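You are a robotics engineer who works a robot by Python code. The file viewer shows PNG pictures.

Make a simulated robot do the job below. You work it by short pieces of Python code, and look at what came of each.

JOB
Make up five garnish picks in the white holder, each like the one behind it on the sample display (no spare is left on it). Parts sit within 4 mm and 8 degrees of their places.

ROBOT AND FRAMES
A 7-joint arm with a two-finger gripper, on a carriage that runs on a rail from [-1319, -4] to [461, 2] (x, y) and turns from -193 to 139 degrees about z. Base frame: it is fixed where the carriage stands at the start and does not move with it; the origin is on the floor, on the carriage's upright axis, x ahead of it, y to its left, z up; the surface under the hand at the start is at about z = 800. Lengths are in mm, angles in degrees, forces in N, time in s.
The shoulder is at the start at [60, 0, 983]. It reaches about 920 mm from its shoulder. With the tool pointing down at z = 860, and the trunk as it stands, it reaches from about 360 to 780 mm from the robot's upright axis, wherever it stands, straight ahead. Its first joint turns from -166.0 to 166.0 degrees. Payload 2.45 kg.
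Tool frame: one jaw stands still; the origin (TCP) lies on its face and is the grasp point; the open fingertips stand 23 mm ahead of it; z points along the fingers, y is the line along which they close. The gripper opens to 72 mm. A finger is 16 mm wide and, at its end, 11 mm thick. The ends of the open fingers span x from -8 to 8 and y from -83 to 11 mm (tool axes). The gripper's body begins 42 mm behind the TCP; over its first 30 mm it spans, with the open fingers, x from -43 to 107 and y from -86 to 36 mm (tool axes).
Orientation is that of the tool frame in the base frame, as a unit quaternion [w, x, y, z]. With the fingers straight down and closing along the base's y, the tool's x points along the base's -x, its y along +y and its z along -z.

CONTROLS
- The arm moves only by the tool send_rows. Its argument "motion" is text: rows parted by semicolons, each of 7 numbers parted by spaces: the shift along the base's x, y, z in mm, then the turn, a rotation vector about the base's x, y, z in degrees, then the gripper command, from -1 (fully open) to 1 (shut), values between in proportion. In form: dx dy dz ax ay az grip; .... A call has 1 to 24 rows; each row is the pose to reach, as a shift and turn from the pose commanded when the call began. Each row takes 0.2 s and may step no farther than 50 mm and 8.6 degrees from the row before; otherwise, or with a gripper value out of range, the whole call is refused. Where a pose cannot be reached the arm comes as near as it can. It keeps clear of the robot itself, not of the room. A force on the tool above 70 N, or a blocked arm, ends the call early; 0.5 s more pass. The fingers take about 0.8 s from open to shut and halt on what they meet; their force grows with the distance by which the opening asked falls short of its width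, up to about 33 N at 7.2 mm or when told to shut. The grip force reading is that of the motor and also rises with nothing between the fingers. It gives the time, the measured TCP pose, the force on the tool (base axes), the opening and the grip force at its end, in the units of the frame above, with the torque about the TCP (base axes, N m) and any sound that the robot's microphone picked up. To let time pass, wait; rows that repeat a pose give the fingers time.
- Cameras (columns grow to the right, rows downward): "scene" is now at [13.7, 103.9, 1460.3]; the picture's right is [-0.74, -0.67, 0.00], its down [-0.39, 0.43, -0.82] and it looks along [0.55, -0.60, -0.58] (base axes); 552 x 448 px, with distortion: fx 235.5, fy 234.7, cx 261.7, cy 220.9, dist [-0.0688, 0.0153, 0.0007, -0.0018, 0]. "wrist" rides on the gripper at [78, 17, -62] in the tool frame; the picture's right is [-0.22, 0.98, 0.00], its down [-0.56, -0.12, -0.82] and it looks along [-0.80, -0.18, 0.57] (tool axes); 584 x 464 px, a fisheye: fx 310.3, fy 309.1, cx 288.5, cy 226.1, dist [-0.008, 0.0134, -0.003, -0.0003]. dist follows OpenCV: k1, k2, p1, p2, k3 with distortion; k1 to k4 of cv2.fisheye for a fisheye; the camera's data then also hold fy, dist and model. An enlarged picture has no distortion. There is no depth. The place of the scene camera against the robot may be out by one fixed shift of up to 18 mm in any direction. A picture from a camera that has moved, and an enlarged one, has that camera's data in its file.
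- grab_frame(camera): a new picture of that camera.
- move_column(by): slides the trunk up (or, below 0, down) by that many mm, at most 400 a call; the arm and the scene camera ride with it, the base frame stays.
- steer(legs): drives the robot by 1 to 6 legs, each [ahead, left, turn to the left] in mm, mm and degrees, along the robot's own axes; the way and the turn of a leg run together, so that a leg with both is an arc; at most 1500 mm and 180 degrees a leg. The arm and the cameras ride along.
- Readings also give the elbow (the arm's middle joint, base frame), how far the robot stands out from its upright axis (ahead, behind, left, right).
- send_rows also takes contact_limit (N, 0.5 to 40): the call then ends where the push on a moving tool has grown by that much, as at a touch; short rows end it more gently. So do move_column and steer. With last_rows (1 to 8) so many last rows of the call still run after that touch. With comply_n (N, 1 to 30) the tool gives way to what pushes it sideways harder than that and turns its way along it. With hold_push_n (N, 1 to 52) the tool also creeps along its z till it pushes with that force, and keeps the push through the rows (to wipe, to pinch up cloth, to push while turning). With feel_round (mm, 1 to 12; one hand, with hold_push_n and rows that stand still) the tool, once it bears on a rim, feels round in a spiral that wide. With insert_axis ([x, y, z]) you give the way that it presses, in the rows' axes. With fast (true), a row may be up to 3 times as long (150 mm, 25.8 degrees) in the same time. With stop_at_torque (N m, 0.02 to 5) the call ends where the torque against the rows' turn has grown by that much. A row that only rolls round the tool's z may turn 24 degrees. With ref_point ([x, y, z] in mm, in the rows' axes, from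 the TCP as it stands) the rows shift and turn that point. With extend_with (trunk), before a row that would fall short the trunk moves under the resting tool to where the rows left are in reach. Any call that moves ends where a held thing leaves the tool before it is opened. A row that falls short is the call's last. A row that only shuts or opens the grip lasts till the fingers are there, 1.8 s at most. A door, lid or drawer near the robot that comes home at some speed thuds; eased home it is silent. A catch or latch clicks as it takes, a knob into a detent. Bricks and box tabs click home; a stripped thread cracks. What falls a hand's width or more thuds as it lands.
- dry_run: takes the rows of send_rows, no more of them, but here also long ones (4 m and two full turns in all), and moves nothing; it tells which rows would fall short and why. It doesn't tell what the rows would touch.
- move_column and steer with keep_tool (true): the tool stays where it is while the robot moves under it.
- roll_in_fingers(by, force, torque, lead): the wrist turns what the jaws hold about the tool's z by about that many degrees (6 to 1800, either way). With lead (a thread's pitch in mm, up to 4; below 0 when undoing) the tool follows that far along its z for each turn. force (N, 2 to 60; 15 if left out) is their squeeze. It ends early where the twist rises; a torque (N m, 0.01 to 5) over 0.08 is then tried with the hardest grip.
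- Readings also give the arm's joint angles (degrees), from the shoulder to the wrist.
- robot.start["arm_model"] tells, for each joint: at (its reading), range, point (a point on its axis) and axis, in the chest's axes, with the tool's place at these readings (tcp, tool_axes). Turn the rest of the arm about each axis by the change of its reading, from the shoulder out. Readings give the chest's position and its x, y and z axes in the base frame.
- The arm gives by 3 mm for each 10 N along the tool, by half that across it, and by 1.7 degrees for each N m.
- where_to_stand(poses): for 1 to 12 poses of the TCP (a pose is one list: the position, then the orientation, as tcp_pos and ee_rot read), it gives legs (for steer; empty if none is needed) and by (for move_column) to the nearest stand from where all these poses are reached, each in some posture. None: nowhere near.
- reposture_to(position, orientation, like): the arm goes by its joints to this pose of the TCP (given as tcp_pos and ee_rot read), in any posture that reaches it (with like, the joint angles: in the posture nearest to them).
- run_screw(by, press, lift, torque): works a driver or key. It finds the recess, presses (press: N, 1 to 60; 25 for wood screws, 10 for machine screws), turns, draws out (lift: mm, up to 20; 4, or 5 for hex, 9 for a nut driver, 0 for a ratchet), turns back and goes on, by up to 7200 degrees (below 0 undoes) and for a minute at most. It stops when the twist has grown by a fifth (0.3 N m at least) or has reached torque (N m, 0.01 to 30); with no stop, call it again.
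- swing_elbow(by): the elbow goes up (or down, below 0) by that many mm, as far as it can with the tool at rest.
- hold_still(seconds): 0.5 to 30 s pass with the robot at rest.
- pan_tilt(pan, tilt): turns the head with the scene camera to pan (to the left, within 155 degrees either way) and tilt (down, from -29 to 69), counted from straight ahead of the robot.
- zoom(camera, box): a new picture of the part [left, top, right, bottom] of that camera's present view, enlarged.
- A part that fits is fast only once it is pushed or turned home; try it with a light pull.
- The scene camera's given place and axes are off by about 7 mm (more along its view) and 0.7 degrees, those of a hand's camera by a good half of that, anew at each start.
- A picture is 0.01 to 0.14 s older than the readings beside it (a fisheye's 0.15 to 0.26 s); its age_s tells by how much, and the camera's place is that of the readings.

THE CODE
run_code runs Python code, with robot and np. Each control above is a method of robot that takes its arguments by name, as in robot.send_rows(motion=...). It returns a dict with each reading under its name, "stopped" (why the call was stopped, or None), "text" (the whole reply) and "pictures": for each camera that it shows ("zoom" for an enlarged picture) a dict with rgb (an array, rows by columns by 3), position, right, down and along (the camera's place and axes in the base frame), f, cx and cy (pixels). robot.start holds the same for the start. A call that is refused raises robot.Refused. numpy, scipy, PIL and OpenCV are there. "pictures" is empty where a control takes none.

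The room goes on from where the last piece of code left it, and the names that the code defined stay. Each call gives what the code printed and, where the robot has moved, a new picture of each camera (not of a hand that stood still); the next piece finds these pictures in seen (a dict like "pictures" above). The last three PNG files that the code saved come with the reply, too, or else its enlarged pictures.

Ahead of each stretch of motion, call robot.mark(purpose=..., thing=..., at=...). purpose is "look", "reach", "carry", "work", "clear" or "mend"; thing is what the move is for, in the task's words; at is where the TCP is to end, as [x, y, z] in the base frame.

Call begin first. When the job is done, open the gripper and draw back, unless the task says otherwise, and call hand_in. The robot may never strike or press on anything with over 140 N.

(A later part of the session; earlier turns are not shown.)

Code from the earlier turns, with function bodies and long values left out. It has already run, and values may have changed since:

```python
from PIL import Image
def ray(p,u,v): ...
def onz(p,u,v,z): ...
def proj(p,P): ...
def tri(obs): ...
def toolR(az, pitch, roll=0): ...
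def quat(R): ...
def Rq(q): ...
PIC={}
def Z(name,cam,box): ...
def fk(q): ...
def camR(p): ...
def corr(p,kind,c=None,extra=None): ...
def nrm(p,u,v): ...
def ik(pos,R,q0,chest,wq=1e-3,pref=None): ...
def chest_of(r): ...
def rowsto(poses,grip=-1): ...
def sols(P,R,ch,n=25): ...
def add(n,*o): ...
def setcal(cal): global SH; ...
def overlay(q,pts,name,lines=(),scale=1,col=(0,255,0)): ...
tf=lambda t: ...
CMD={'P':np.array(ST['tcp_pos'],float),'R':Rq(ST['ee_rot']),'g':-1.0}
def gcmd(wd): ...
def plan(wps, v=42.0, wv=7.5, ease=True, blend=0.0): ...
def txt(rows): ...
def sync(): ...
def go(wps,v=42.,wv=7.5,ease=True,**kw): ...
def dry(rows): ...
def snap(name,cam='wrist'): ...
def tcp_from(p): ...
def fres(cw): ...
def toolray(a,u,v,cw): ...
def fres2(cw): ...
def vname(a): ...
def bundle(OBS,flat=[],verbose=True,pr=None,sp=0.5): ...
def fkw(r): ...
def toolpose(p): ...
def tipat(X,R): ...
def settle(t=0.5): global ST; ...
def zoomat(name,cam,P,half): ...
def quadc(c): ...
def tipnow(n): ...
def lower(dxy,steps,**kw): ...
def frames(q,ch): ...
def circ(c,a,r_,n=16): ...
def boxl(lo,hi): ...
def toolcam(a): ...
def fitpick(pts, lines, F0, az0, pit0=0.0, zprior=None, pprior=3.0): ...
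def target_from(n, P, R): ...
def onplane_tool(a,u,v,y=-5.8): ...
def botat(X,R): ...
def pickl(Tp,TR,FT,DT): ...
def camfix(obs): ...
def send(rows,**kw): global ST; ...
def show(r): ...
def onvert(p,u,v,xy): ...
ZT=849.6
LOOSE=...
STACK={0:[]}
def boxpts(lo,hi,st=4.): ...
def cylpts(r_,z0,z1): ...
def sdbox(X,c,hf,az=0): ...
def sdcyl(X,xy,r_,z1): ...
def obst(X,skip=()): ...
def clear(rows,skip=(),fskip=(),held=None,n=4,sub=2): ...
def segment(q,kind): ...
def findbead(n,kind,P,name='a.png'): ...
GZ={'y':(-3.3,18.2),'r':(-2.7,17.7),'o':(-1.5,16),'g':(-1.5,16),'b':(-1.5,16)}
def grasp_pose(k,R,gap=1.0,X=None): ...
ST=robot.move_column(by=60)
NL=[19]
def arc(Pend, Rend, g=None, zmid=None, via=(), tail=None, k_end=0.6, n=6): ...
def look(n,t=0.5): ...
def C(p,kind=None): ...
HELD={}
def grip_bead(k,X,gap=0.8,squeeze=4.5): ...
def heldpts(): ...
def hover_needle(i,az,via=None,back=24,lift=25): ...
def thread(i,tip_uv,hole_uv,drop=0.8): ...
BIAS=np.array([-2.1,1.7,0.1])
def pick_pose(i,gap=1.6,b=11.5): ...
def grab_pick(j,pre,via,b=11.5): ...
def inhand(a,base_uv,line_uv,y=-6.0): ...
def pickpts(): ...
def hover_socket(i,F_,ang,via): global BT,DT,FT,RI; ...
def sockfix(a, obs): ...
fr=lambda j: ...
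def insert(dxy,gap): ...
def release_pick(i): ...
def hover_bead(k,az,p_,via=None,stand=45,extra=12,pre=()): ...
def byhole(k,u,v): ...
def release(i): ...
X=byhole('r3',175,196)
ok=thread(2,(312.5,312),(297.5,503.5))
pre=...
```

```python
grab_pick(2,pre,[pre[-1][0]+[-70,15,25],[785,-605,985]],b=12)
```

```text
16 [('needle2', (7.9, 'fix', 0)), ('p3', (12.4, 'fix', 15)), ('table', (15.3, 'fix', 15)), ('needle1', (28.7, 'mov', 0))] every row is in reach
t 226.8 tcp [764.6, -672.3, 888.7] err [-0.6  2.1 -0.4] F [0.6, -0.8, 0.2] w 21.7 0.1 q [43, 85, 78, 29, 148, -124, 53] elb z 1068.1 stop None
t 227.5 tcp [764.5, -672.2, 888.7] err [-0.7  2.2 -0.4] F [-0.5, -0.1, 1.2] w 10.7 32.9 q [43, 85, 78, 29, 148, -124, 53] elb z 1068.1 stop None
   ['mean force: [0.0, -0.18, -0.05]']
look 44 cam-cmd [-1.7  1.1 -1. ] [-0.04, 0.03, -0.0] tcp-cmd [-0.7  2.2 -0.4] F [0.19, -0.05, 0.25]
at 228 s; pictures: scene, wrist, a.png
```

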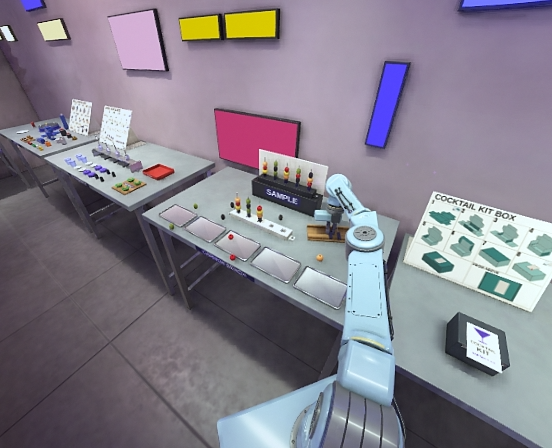

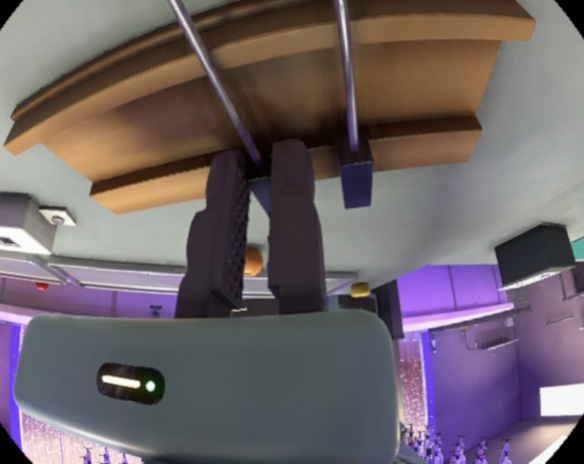

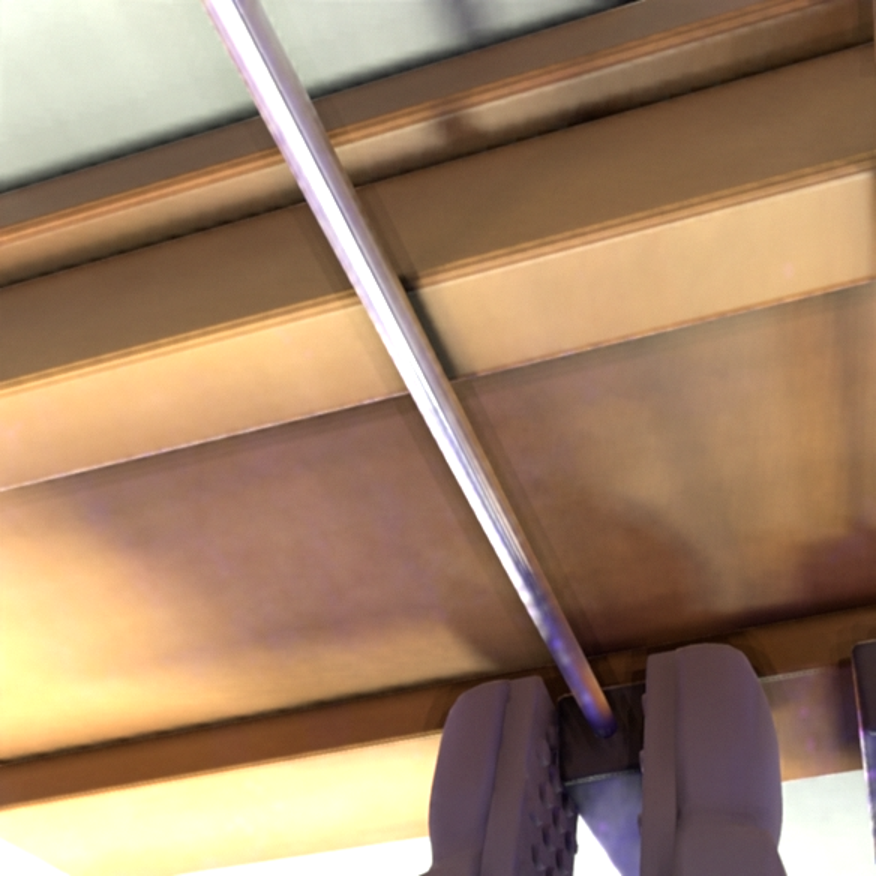

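```python
hover_socket(3,(3.0,-6.1,18.6),11.6,[CMD['P']+[-5,50,110],[900,-500,1010],[980,-530,980]])
n=NL[0];q=Z('w%dn'%n,'wrist',[130,10,330,210])
W_=Image.new('RGB',(884,584));W_.paste(Image.fromarray(q['rgb']).crop((100,0,500,584)),(0,0));W_.paste(Image.fromarray(PIC['w%da'%n]['rgb']).crop((100,100,584,400)),(400,0));W_.paste(Image.fromarray(PIC['s%da'%n]['rgb']).crop((50,0,534,284)),(400,300));W_.save('a.png')
```

```text
seated [('holder', (9.7, 'fix', 0)), ('trays', (10.3, 'box', 0)), ('table', (12.7, 'box', 0)), ('r2', (16.3, 'wrist', 0)), ('stack2', (32.2, 'mov', 0)), ('needle2', (42.0, 'mov', 0))]
19 [('holder', (3.3, 'held', 17)), ('p3', (12.7, 'fix', 0)), ('table', (25.4, 'held', 0)), ('trays', (28.0, 'box', 17))] every row is in reach
t 232.2 tcp [987.3, -548.6, 914.0] err [-0.6  1.2  0.1] F [0.7, 0.2, 0.3] w 10.7 32.6 q [26, 75, 51, 85, 72, -110, 162] elb z 1126.2 stop None
look 45 cam-cmd [-1.9  1.3 -1.7] [0.08, 0.05, 0.12] tcp-cmd [-0.7  1.4  0.1] F [0.14, 0.11, -0.31]
{0: [-564.6, 381.7], 1: [-403.2, 359.3], 2: [-220.2, 333.9], 3: [-10.8, 304.9], 4: [230.9, 271.4]}
at 233 s; pictures: scene, wrist, a.png
```

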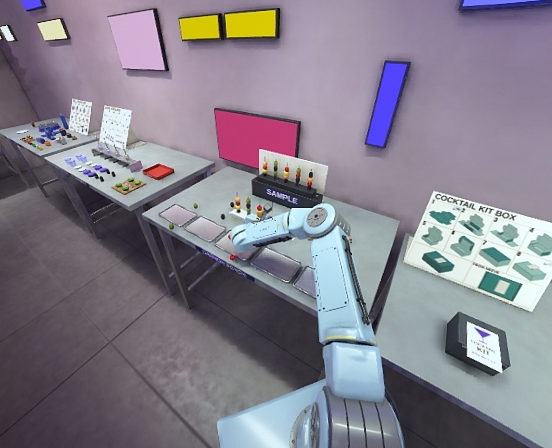

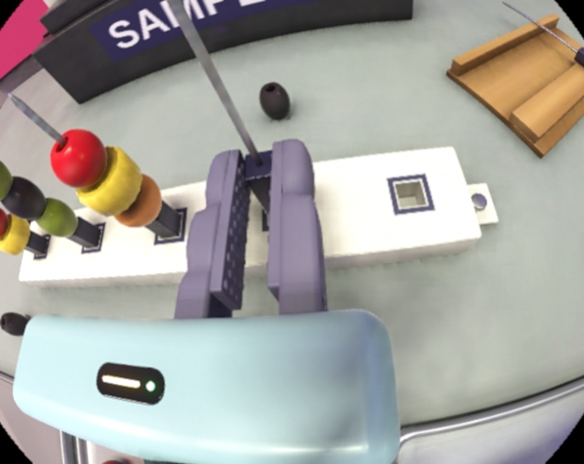

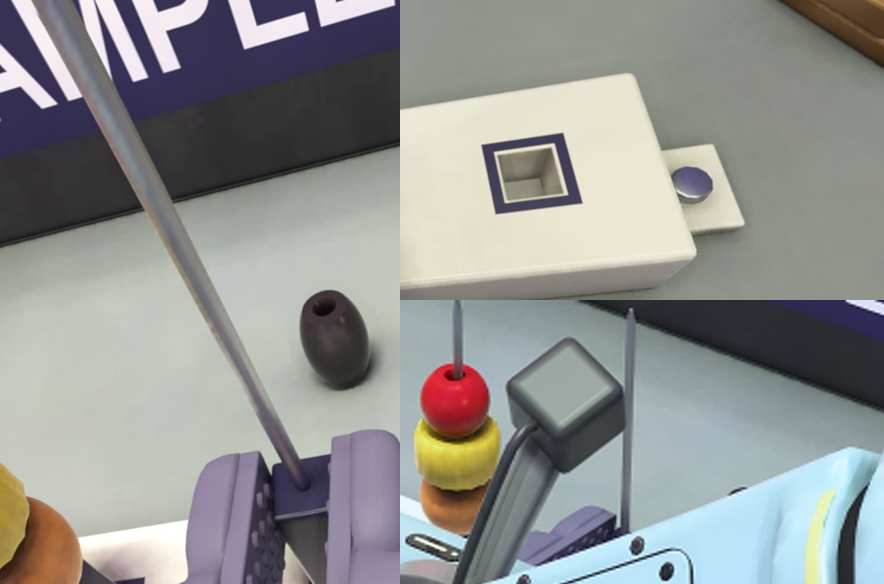

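```python
dep=insert((0.05,0.35),2.8)
if dep>13:
    pre=release_pick(3)
    X,wd=hover_bead('b4',-9,45,pre=pre,extra=10,via=[pre[-1][0]+[-70,30,70],[860,-600,1000],LOOSE['b4']+[-85,0,75]])
```

```text
t 234.6 tcp [986.1, -547.8, 910.6] err [-1.8  1.7  0. ] F [1.3, -0.4, -0.8] w 10.7 32.7 q [26, 75, 51, 85, 72, -110, 162] elb z 1122.0 stop stopped in row 7: the force on the tool changed by as much as was asked; the commanded pose now lies on the row's line, as far along as the tool got
depth 0.5 F [1.3, -0.4, -0.8] [0.0, -0.05, -0.01]
at 235 s; pictures: scene, wrist
```

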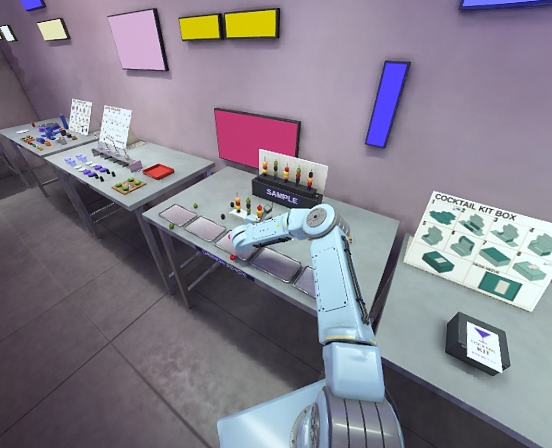

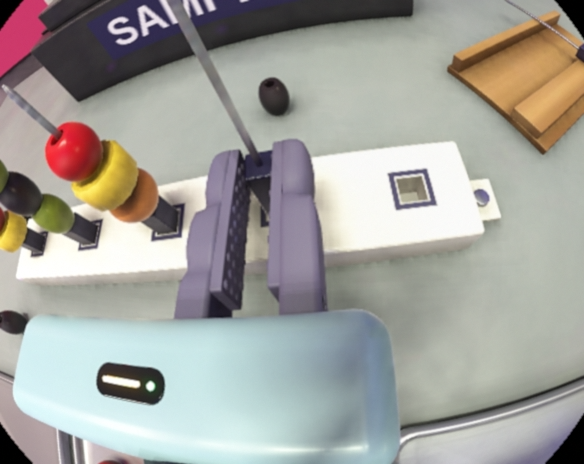

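```python
NL[0]+=1;n=NL[0];look(n)
q=Z('w%df'%n,'wrist',[235,165,305,235]);Z('w%da'%n,'wrist',[290,110,530,310])
W_=Image.new('RGB',(1068,584));W_.paste(Image.fromarray(np.clip(q['rgb']*1.5,0,255).astype(np.uint8)),(0,0));W_.paste(Image.fromarray(PIC['w%da'%n]['rgb']).crop((150,200,311,330)).resize((483,390),Image.BICUBIC),(584,0));W_.save('a.png')
print(ST['ft_torque'])
```

```text
look 46 cam-cmd [-1.8  2.4 -2.3] [0.07, -0.02, 0.17] tcp-cmd [-1.8  1.7  0.1] F [1.28, 0.32, -0.39]
[0.02, -0.06, 0.02]
at 235 s; pictures: scene, wrist, a.png
```

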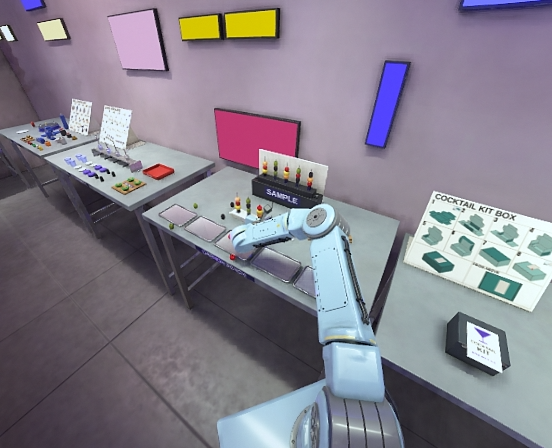

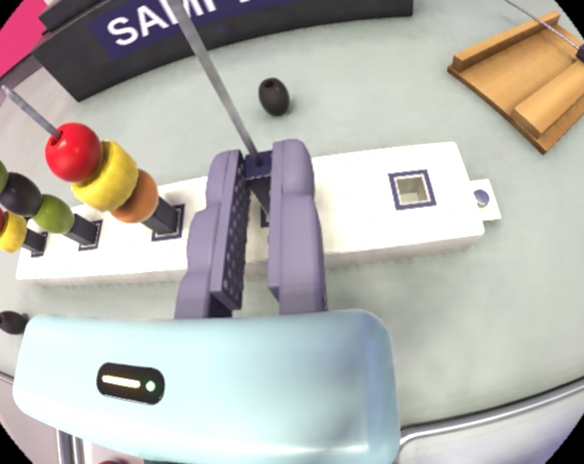

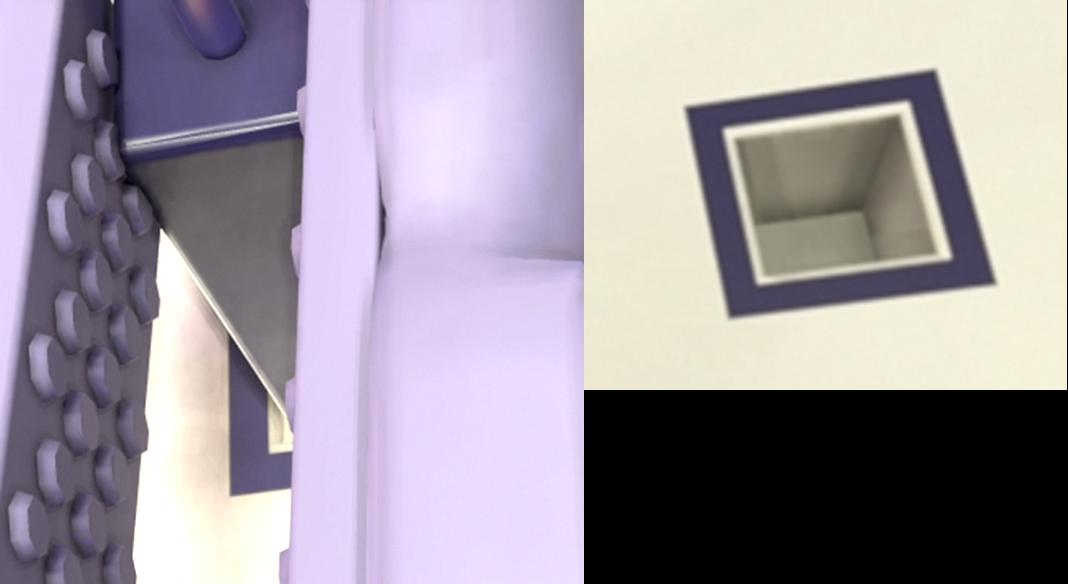

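```python
z0=CMD['P'][2]+0.5
lower((0.5,0.15),[0,0.7,1,1,1.5,2,2.5,2.5,1.7,1,1,1],contact_limit=5.0)
dep=z0-CMD['P'][2];print(dep,ST['force'],ST['ft_torque'])
if dep>13:
    pre=release_pick(3)
    X,wd=hover_bead('b4',-9,45,pre=pre,extra=10,via=[pre[-1][0]+[-70,30,70],[860,-600,1000],LOOSE['b4']+[-85,0,75]])
```

```text
t 237.8 tcp [987.0, -547.3, 894.4] err [-1.4  2.  -0.3] F [0.2, -0.7, 2.0] w 10.7 32.9 q [25, 76, 50, 84, 72, -110, 163] elb z 1111.3 stop None
16.40000000000009 [0.2, -0.7, 2.0] [-0.04, -0.02, -0.01]
t 238.4 tcp [987.6, -547.3, 894.4] err [-0.8  2.  -1.1] F [0.3, 0.5, 0.3] w 24.7 0.1 q [25, 77, 50, 84, 72, -110, 163] elb z 1114.1 stop None
17 [('b4', (23.8, 'fix', 13)), ('needle3', (29.3, 'mov', 0)), ('holder', (32.7, 'mov', 13)), ('table', (34.2, 'fix', 13))] every row is in reach
t 242.3 tcp [955.4, -657.8, 906.3] err [-0.1  2.3  0.6] F [-0.7, 0.3, -0.2] w 28.7 0.0 q [30, 67, 14, 55, 28, 44, 85] elb z 1166.8 stop None
look 47 cam-cmd [-2.2  0.8 -1.2] [0.04, 0.12, -0.06] tcp-cmd [-0.4  2.4  0.5] F [0.02, -0.05, 0.01]
bead [ 996.7 -652.8  861.6] off [-0.2 -0.1] width 18.9
at 243 s; pictures: scene, wrist, a.png
```

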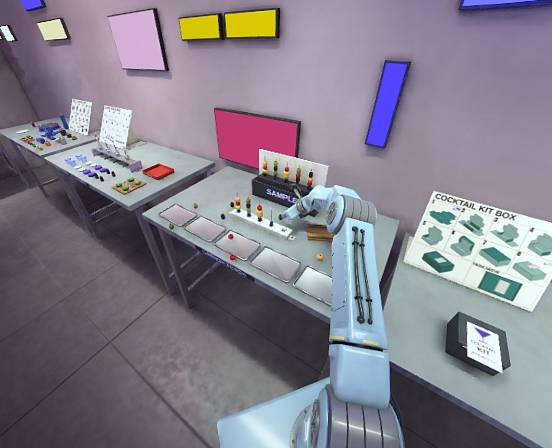

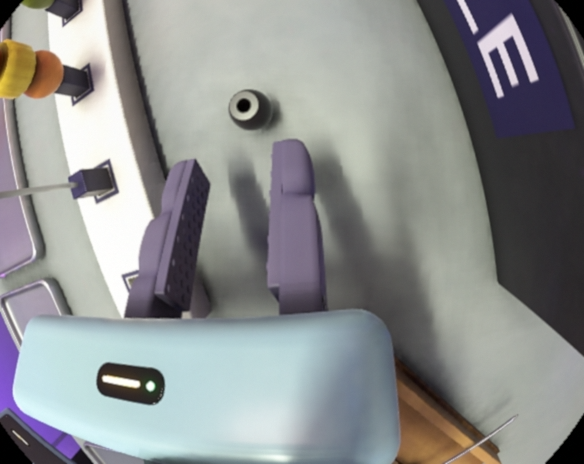

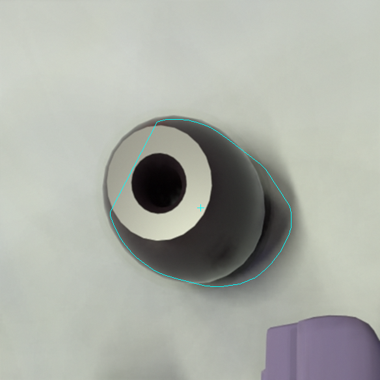

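```python
X=byhole('b4',158.5,183)
grip_bead('b4',X,gap=1.1)
hover_needle(3,-35,via=[CMD['P']+[-25,-5,130],[945,-600,1030]])
```

```text
by hole [ 997.9 -651.1  861.6]
[('table', (2.4, 'fix', 2)), ('needle3', (10.4, 'slab', 2)), ('holder', (15.6, 'slab', 2)), ('stack3', (16.1, 'slab', 2))]
t 243.8 tcp [986.9, -659.7, 873.9] err [-1.4  1.9  0. ] F [0.2, 0.6, -1.5] w 28.7 0.0 q [26, 73, 13, 46, 27, 45, 88] elb z 1123.8 stop None
t 244.6 tcp [987.0, -659.7, 873.8] err [-1.3  1.9 -0.1] F [0.1, 0.4, 0.6] w 18.5 15.6 q [26, 73, 13, 46, 27, 45, 88] elb z 1123.8 stop None
   ['mean force: [0.08, 0.0, 0.1]']
8 [('needle3', (11.5, 'slab', 0)), ('stack3', (27.5, 'slab', 0)), ('holder', (30.9, 'slab', 0)), ('rack', (46.5, 'box', 0))] every row is in reach
t 246.6 tcp [960.1, -553.0, 1010.1] err [-0.6  3.5  1.2] F [-0.3, 0.0, 0.5] w 18.1 15.6 q [21, 42, 10, 90, 46, 10, 114] elb z 1322.4 stop None
look 48 cam-cmd [-3.3  2.1 -0.2] [-0.07, 0.02, 0.17] tcp-cmd [-1.7  1.7  1.2] F [0.03, 0.08, 0.05]
pred tip [334.3 322.6] pred hole [302.8 506. ]
at 247 s; pictures: scene, wrist, b.png
```

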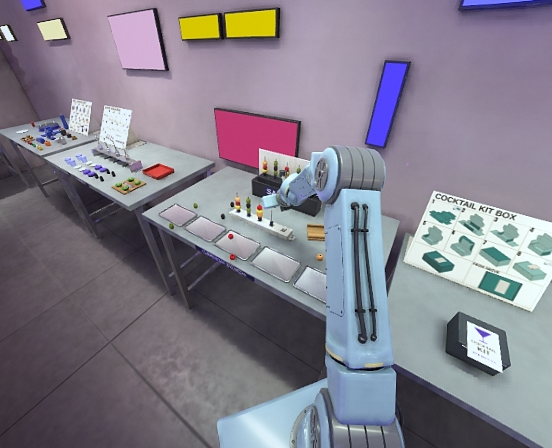

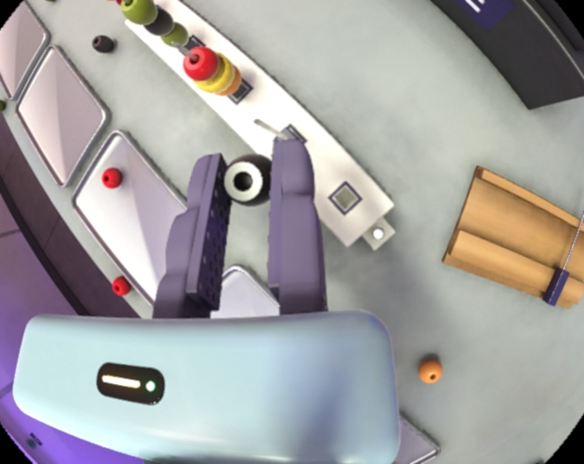

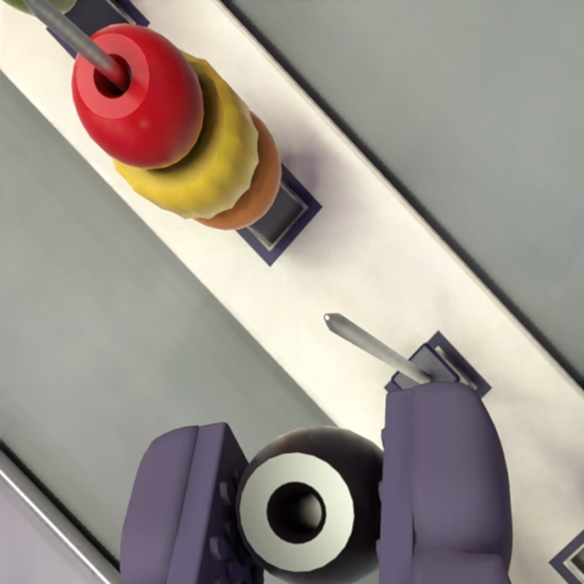

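```python
ok=thread(3,(326.5,317.5),(296,512.5))
if ok: pre=release(3)
print('r1',tri([(C('w32'),111,174),(C('w42'),59,153),(C('w48'),111.5,178),(C('s7b'),410.5,416)]))
print('r2',tri([(C('w48'),121.5,286),(C('s2a'),157.5,424),(C('w1b'),498,218)]))
print('rim',[tri([(C('w7d'),*a),(C('s7c'),*b)]) for a,b in[((334,56),(213,38)),((130,207),(47,127))]])
print([onz(C('w7d'),u,v,860) for u,v in[(135,240),(180,370),(218,482),(240,500),(300,462)]],[onz(C('s7c'),u,v,860) for u,v in[(60,139),(140,181),(235,228),(255,231),(300,207)]])
Image.fromarray(PIC['s7c']['rgb']).crop((110,170,330,300)).resize((880,520),Image.BICUBIC).save('a.png')
```

```text
tip [ 993.2 -566.6  978.6] off [1.2 0.3] bead in hand [ -1.9 -10.1  15.6] vs [-1.5 -9.2 16. ]
[('holder', (24.7, 'fix', 2)), ('stack2', (26.2, 'mov', 1)), ('needle2', (36.0, 'mov', 1)), ('table', (48.9, 'fix', 2))]
t 252.4 tcp [980.3, -569.4, 919.6] err [-0.6  1.8 -0.8] F [0.1, 0.2, -0.1] w 18.1 14.9 q [26, 54, 20, 86, 48, -1, 110] elb z 1251.7 stop None
bead bottom 895.2 seat 895.3
t 253.0 tcp [980.2, -569.4, 919.8] err [-0.7  1.8 -0.6] F [0.0, -0.1, -0.2] w 29.2 0.1 q [26, 54, 20, 86, 48, -1, 110] elb z 1251.7 stop None
   ['mean force: [0.05, 0.14, 0.02]']
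r1 (array([1098.5, -421.8,  864.4]), [0.8, 0.8, 0.3, 2.4])
r2 (array([1020. , -339.3,  859.7]), [1.0, 0.0, 1.6])
rim [(array([1487.6, -455.3,  859.5]), [0.6, 0.4]), (array([1485.3, -352. ,  858.9]), [3.4, 2.5])]
[array([1463.3, -351.1,  860. ]), array([1392. , -351.5,  860. ]), array([1341.3, -351.6,  860. ]), array([1330.1, -356.4,  860. ]), array([1327.9, -378.7,  860. ])] [array([1471.2, -348.9,  860. ]), array([1408. , -348.2,  860. ]), array([1339. , -348.9,  860. ]), array([1329.4, -352.7,  860. ]), array([1327. , -377.5,  860. ])]
at 253 s; pictures: scene, wrist, a.png
```

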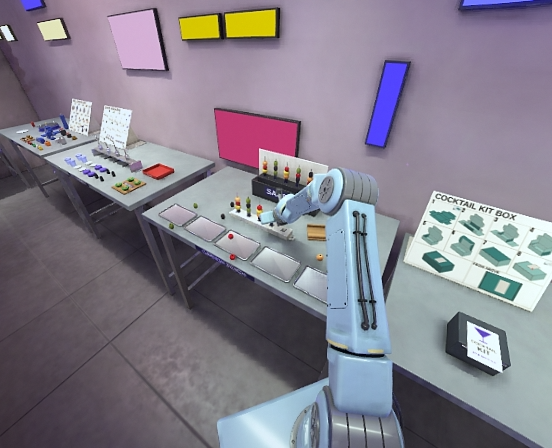

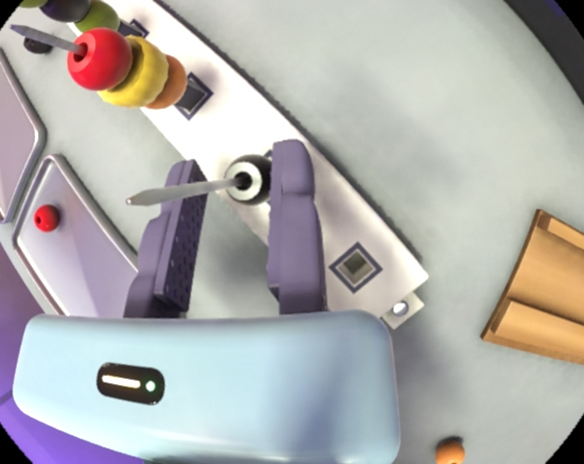

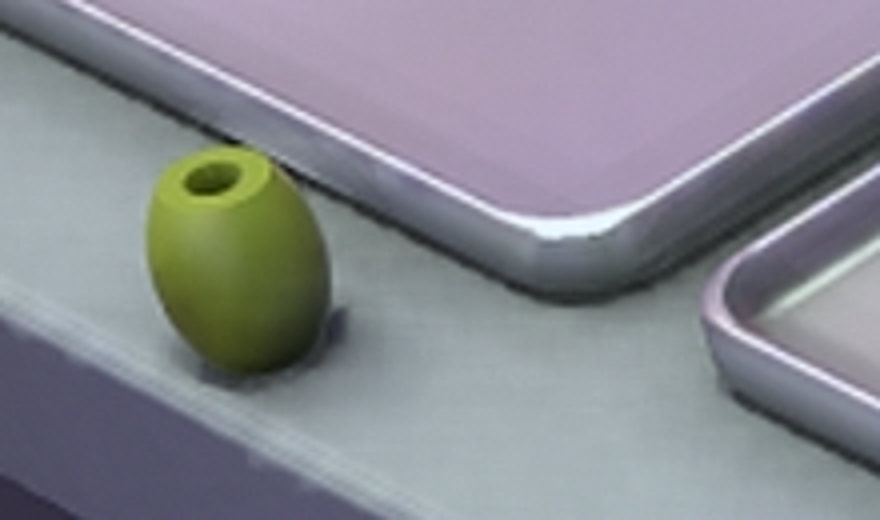

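```python
obst0=obst
def obst(X,skip=()):
    o=obst0(X,skip);Y=X.copy();Y[:,0]=(Y[:,0]-1052+90)%180-90
    d=np.abs(Y[:,:2]-[0,-405])-np.array([85,56])+10;s2=np.linalg.norm(np.maximum(d,0),axis=1)+np.minimum(d.max(1),0)-10
    def ex(a,b): return np.hypot(np.maximum(a,0),np.maximum(b,0))+np.minimum(np.maximum(a,b),0)
    t=np.minimum(ex(np.abs(s2+2)-2,X[:,2]-860),ex(s2,X[:,2]-854));o['trays']=np.where(np.abs(X[:,0]-1052)<450,t,99)
    return o
LOOSE['r1']=np.array([1098.3,-422.5,863.7]);LOOSE['r2']=np.array([1019.8,-339.8,859.2])
X,wd=hover_bead('r1',-34,47,pre=pre,extra=10,via=[pre[-1][0]+[-30,70,50],LOOSE['r1']+[-70,25,90]])
```

```text
10 [('needle3', (18.1, 'fix', 0)), ('stack3', (19.3, 'fix', 0)), ('r1', (26.1, 'fix', 6)), ('trays', (35.0, 'fix', 6))] every row is in reach
t 255.6 tcp [1057.6, -409.9, 911.0] err [-1.4  2.7 -0.3] F [0.3, 0.1, 0.7] w 31.1 0.1 q [12, 50, 23, 97, 59, -18, 119] elb z 1274.6 stop None
look 49 cam-cmd [-2.   2.2 -2. ] [0.2, 0.01, -0.08] tcp-cmd [-1.5  2.5 -0.1] F [0.29, 0.04, 0.07]
bead [1099.6 -421.7  863.7] off [1.3 0.8] width 21.0
at 256 s; pictures: scene, wrist, a.png
```

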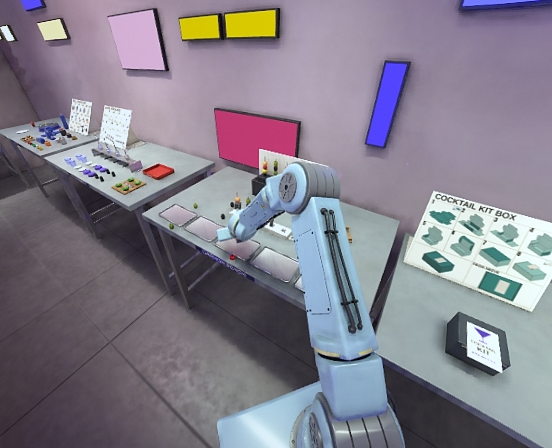

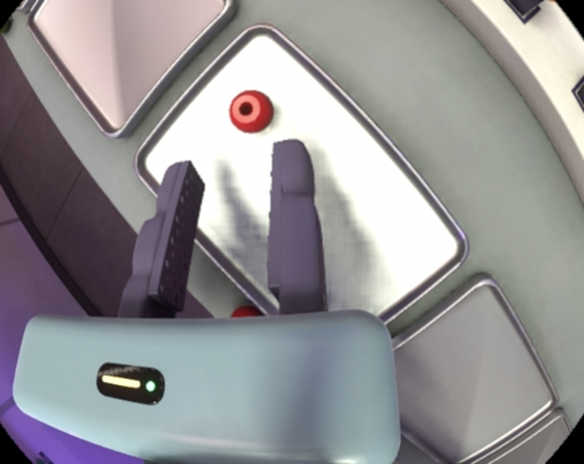

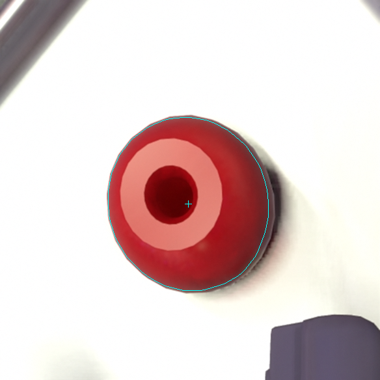

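```python
X=byhole('r1',170.5,194)
grip_bead('r1',X,gap=1.1)
hover_needle(3,-45,via=[CMD['P']+[-10,0,110],[960,-490,1030]])
```

```text
by hole [1099.1 -421.7  863.7]
[('trays', (2.1, 'fix', 2)), ('table', (6.5, 'fix', 2)), ('r2', (34.6, 'box', 2)), ('r1', (43.6, 'slab', 2))]
t 257.2 tcp [1084.9, -425.6, 879.4] err [-1.4  1.8  1. ] F [0.2, -0.6, -0.4] w 31.1 0.1 q [9, 56, 20, 89, 61, -16, 116] elb z 1239.8 stop None
t 258.0 tcp [1084.8, -425.7, 879.3] err [-1.5  1.7  0.9] F [0.1, -0.5, 0.2] w 19.5 12.5 q [9, 56, 20, 89, 61, -16, 116] elb z 1239.8 stop None
   ['mean force: [-0.17, 0.11, -0.34]']
9 [('needle3', (12.5, 'held', 7)), ('trays', (15.4, 'held', 0)), ('r2', (44.1, 'box', 0)), ('needle2', (57.7, 'mov', 7))] every row is in reach
t 260.2 tcp [961.7, -551.1, 1008.8] err [-1.3  0.3  0. ] F [0.0, -0.3, -0.1] w 19.5 12.9 q [0, 42, -19, 90, 66, 17, 111] elb z 1316.1 stop None
look 50 cam-cmd [-2.8  0.4 -0.3] [0.11, -0.04, 0.03] tcp-cmd [-1.1  0.6 -0.2] F [-0.01, -0.3, 0.18]
pred tip [327.2 315.1] pred hole [310. 505.]
at 261 s; pictures: scene, wrist, b.png
```

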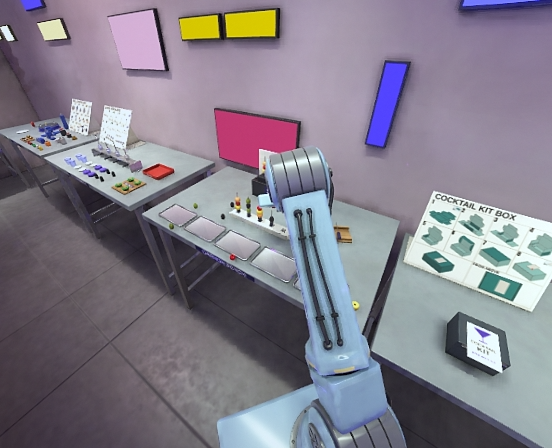

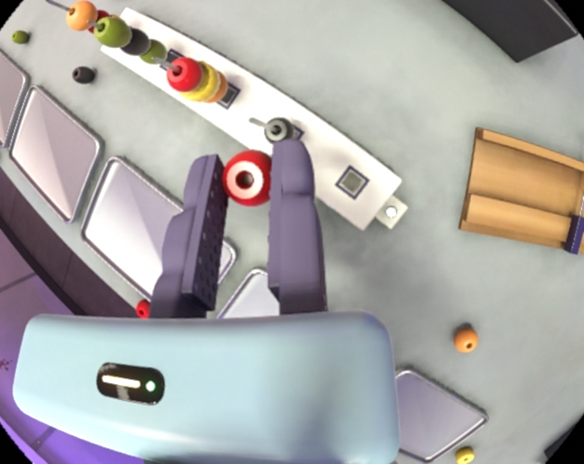

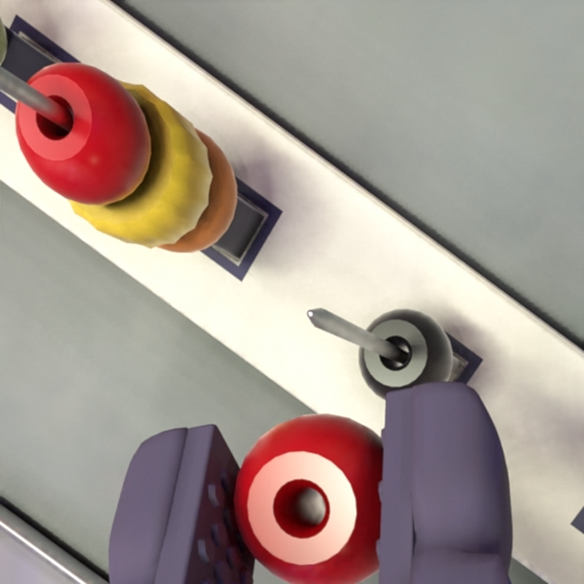

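```python
ok=thread(3,(310,314),(301.5,508.5))
if ok:
    pre=release(3)
    GZ['g']=(-4.3,18.3);LOOSE['g1']=np.array([1357.3,-327.7,861.6])
    R=toolR(-23,27);P=grasp_pose('g1',R,1.1);print(clear([(P,R,gcmd(29))],fskip=('g1',),sub=1),robot.dry_run(motion=txt([(pre[-1][0]+[100,130,20],toolR(-30,35),0.),(P-BIAS-R.apply([0,0,45]),R,0.),(P-BIAS,R,0.)]))['text'])
    X,wd=hover_bead('g1',-23,27,pre=pre,extra=10,via=[pre[-1][0]+[-10,120,30],LOOSE['g1']+[-150,10,90]])
```

```text
tip [ 994.  -565.7  978.6] off [2.1 1.2] bead in hand [ -2.9 -10.8  17.5] vs [-2.7 -9.8 17.7]
[('stack2', (24.1, 'mov', 0)), ('needle2', (33.9, 'mov', 0)), ('holder', (48.2, 'fix', 2)), ('table', (72.4, 'fix', 2))]
t 265.1 tcp [980.7, -566.0, 943.9] err [-0.1  2.5 -0.4] F [1.2, 0.7, 0.2] w 19.5 13.0 q [6, 49, -8, 86, 75, 9, 102] elb z 1278.6 stop None
bead bottom 919.6 seat 919.3
t 265.7 tcp [980.8, -566.1, 943.7] err [ 0.   2.4 -0.6] F [-0.6, -0.3, -0.2] w 30.5 0.1 q [6, 49, -8, 86, 75, 9, 102] elb z 1278.6 stop None
   ['mean force: [-0.09, 0.16, 0.15]']
[('trays', (-0.1, 'fix', 0)), ('table', (4.9, 'box', 0)), ('g1', (46.4, 'slab', 0)), ('r2', (138.6, 'wrist', 0))] every row is in reach
16 [('needle3', (17.0, 'fix', 0)), ('stack3', (20.2, 'fix', 0)), ('trays', (21.8, 'fix', 12)), ('table', (25.2, 'box', 12))] every row is in reach
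t 269.5 tcp [1303.5, -318.2, 893.2] err [-0.9  1.4 -0.9] F [0.0, -0.2, 0.9] w 28.9 0.1 q [-6, 76, 33, 53, 55, -23, 110] elb z 1110.4 stop None
look 51 cam-cmd [-2.2  0.9 -1.5] [0.13, 0.13, -0.24] tcp-cmd [-1.2  1.2 -0.8] F [-0.22, -0.16, 0.24]
bead [1360.7 -326.   861.6] off [3.4 1.7] width 18.8
at 270 s; pictures: scene, wrist, a.png
```

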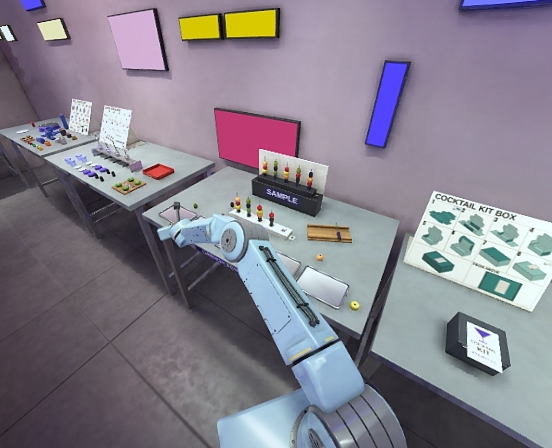

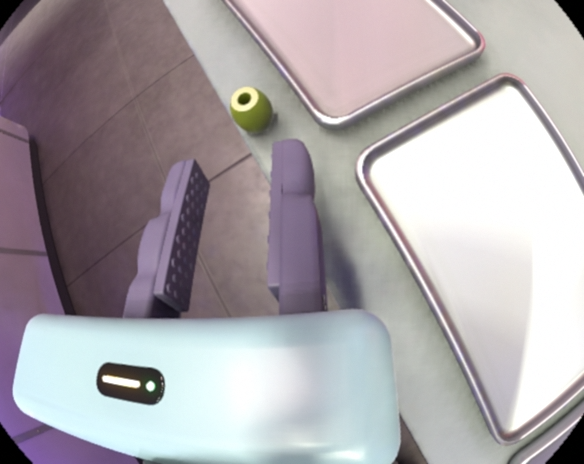

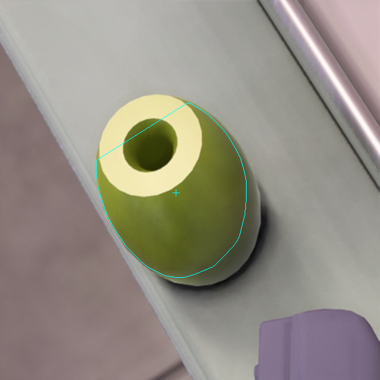

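```python
X=byhole('g1',150,145);c=C('w51b')
print('rim foot/top',[onz(c,u*584/380,v*584/380,z_) for u,v,z_ in[(258,0,852),(380,170,852),(272,0,859.5),(380,140,859.5)]],'table edge',[onz(c,u*584/380,v*584/380,ZT) for u,v in[(0,30),(200,380)]])
R=CMD['R'];P=grasp_pose('g1',R,1.3,X);print([P+R.apply(t) for t in[(-8,11,23),(-8,11,15),(-8,0,23),(8,11,23),(-43,20,-42)]],np.linalg.norm(P-R.apply([0,0,181.6])-[505.5,-35.5,1044]))
print(robot.dry_run(motion=txt([(P-BIAS,R,CMD['g'])]))['text'])
```

```text
by hole [1359.9 -326.4  861.6]
rim foot/top [array([1385.8, -349.5,  852. ]), array([1353.3, -351.3,  852. ]), array([1378.6, -349.9,  859.5]), array([1352.7, -352. ,  859.5])] table edge [array([1407.9, -315.1,  849.6]), array([1342.2, -315.7,  849.6])]
[array([1353.7, -347.4,  856.2]), array([1347.2, -344.6,  859.8]), array([1358. , -337.3,  856.2]), array([1360.4, -350.2,  870.4]), array([1282.3, -326.9,  854.5])] 731.3889110840654
every row is in reach
at 270 s; pictures: scene, wrist
```

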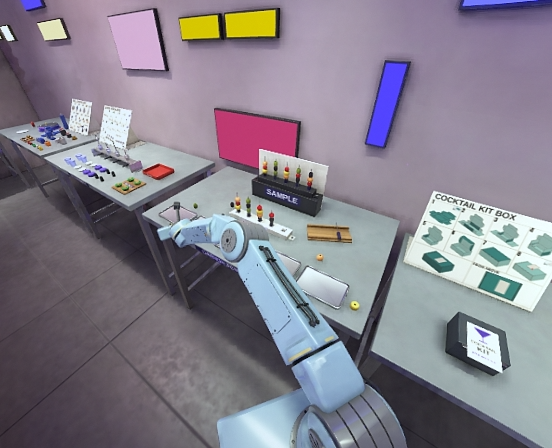

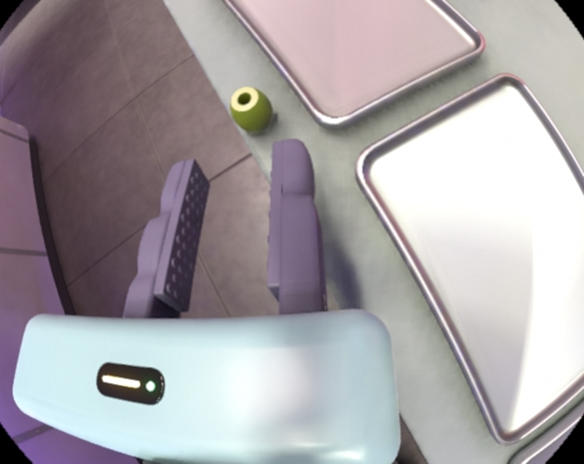

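```python
Pg=P-BIAS
rows=plan([(Pg-R.apply([0,-1.2,14]),R,None),(Pg,R,None,0.4)],v=16,ease=False)
send(rows);NL[0]+=1;n=NL[0];look(n)
q=Z('w%da'%n,'wrist',[170,95,330,255])
print('pred hole',proj(C('w%da'%n),X+[0,0,12])[0])
```

```text
t 271.5 tcp [1343.3, -332.1, 872.3] err [-1.3  0.3 -1.3] F [0.0, 0.0, 0.4] w 28.9 0.1 q [-13, 89, 38, 21, 101, -18, 53] elb z 1016.4 stop None
look 52 cam-cmd [-3.5  0.3 -2.3] [0.05, 0.22, -0.22] tcp-cmd [-1.3  0.4 -1.4] F [-0.32, 0.11, 0.14]
pred hole [285.  296.1]
at 272 s; pictures: scene, wrist, 466_zoom.png
```

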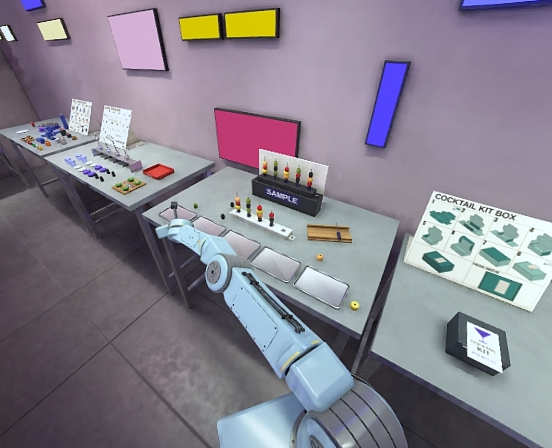

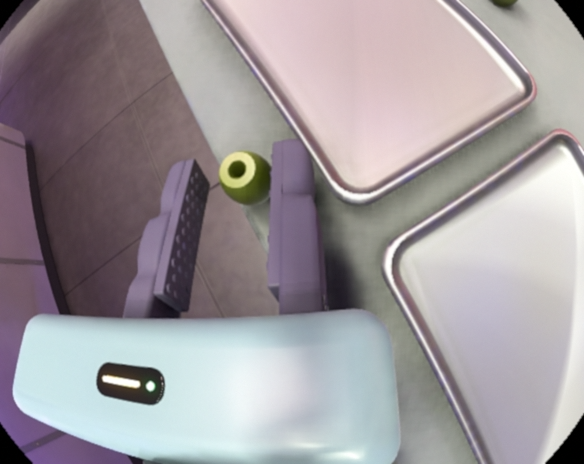

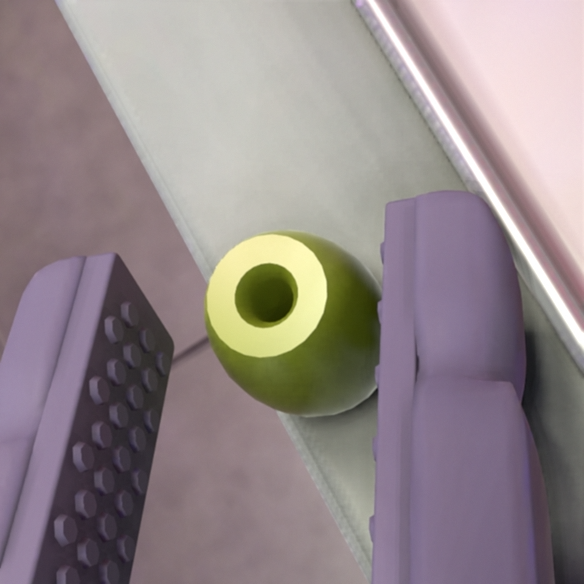

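```python
R=CMD['R'];Pg=CMD['P']+R.apply([0,-1.4,0])+[0,0,0.4]
send([(Pg,R,CMD['g']),(Pg,R,gcmd(23)),(Pg,R,gcmd(14.5))]);send([(Pg,R,gcmd(14.5))]) if ST['grip_force']<5 else None
w_=ST['grip_width'];assert 16<w_<20 and ST['grip_force']>5
HELD.update(k='g1',c=np.array([-3.6,-w_/2-0.5,18.1]),up=R.inv().apply([0,0,1.]),p=27.);LOOSE.pop('g1')
hover_needle(3,-42,via=[CMD['P']+[-60,5,90],[1050,-380,1020],[930,-490,1030]],back=33)
```

```text
t 273.1 tcp [1344.7, -329.2, 873.9] err [-0.4  1.9 -0.1] F [-0.3, -0.1, -0.4] w 17.8 13.2 q [-13, 89, 38, 21, 102, -18, 51] elb z 1015.4 stop None
   ['mean force: [-0.21, 0.18, 0.11]']
15 [('trays', (9.4, 'fix', 0)), ('needle3', (21.8, 'held', 13)), ('stack3', (47.4, 'held', 13)), ('needle2', (71.2, 'mov', 13))] every row is in reach
t 276.9 tcp [951.0, -541.6, 1007.4] err [-1.5  2.2 -0.5] F [-0.4, -0.4, 0.0] w 17.8 12.8 q [44, 49, 46, 104, 30, -33, 137] elb z 1284.7 stop None
look 53 cam-cmd [-3.6  0.6 -0.5] [-0.09, -0.06, 0.19] tcp-cmd [-1.2  2.4 -0.6] F [0.31, 0.0, -0.03]
pred tip [352.  323.2] pred hole [304.7 472.1]
at 277 s; pictures: scene, wrist, b.png
```

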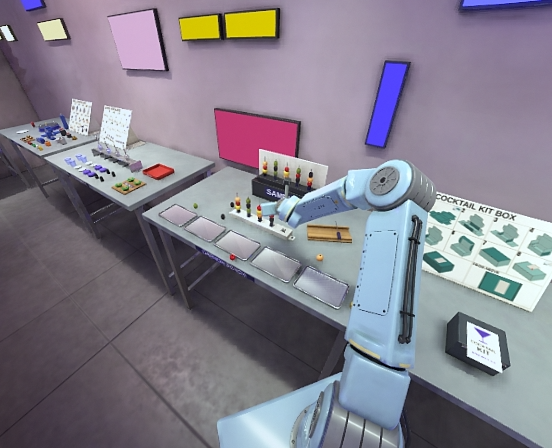

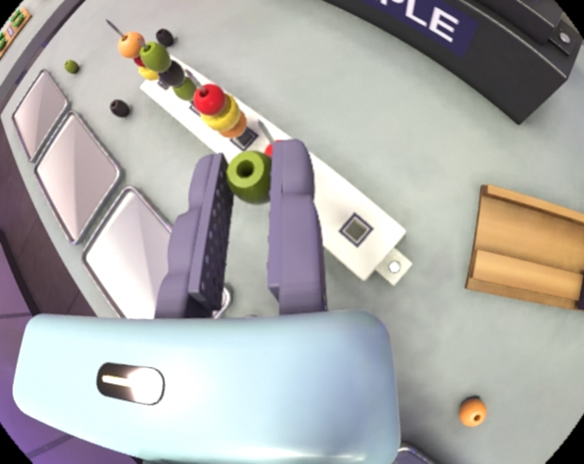

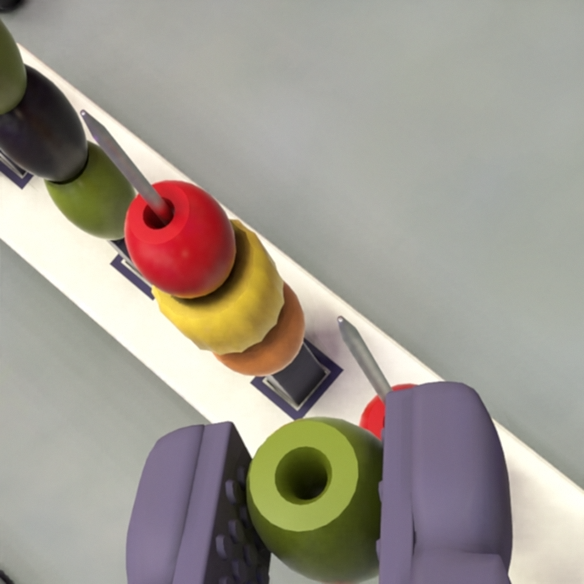

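```python
ok=thread(3,(340.5,319),(303.5,475.5))
if ok:
    pre=release(3)
    grab_pick(3,pre,[pre[-1][0]+[-70,5,25],[750,-620,985]],b=12)
```

```text
tip [ 993.8 -566.3  978.6] off [1.9 0.6] bead in hand [-3.8 -9.6 17.8] vs [-3.6 -9.4 18.1]
[('stack2', (26.6, 'mov', 2)), ('needle2', (35.8, 'mov', 0)), ('holder', (69.4, 'box', 2)), ('stack1', (85.9, 'mov', 0))]
t 281.6 tcp [977.8, -564.0, 962.5] err [-0.8  1.8  0.1] F [-0.7, 0.1, 0.1] w 17.8 13.0 q [40, 57, 44, 96, 28, -34, 136] elb z 1240.9 stop None
bead bottom 939.1 seat 938.3
t 282.1 tcp [977.9, -564.0, 962.3] err [-0.7  1.8 -0.1] F [0.2, 0.2, 0.1] w 29.5 0.0 q [40, 57, 44, 96, 28, -34, 136] elb z 1238.1 stop None
   ['mean force: [0.07, 0.23, -0.05]']
18 [('needle3', (6.5, 'fix', 0)), ('table', (15.3, 'fix', 17)), ('needle2', (31.5, 'mov', 0)), ('stack3', (42.5, 'slab', 0))] every row is in reach
t 286.4 tcp [732.9, -689.9, 889.7] err [-0.7  1.6  0.6] F [1.0, 0.0, 0.1] w 22.0 0.0 q [28, 78, -28, 24, -12, 112, 129] elb z 1088.3 stop None
t 287.1 tcp [732.9, -689.9, 889.7] err [-0.7  1.6  0.6] F [0.5, 0.3, 0.6] w 10.7 32.8 q [28, 78, -28, 24, -12, 112, 129] elb z 1088.3 stop None
   ['mean force: [-0.09, 0.21, 0.19]']
look 54 cam-cmd [-1.2  1.4 -0.1] [0.02, 0.1, 0.11] tcp-cmd [-0.7  1.6  0.6] F [0.46, 0.2, 0.24]
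at 288 s; pictures: scene, wrist, a.png
```

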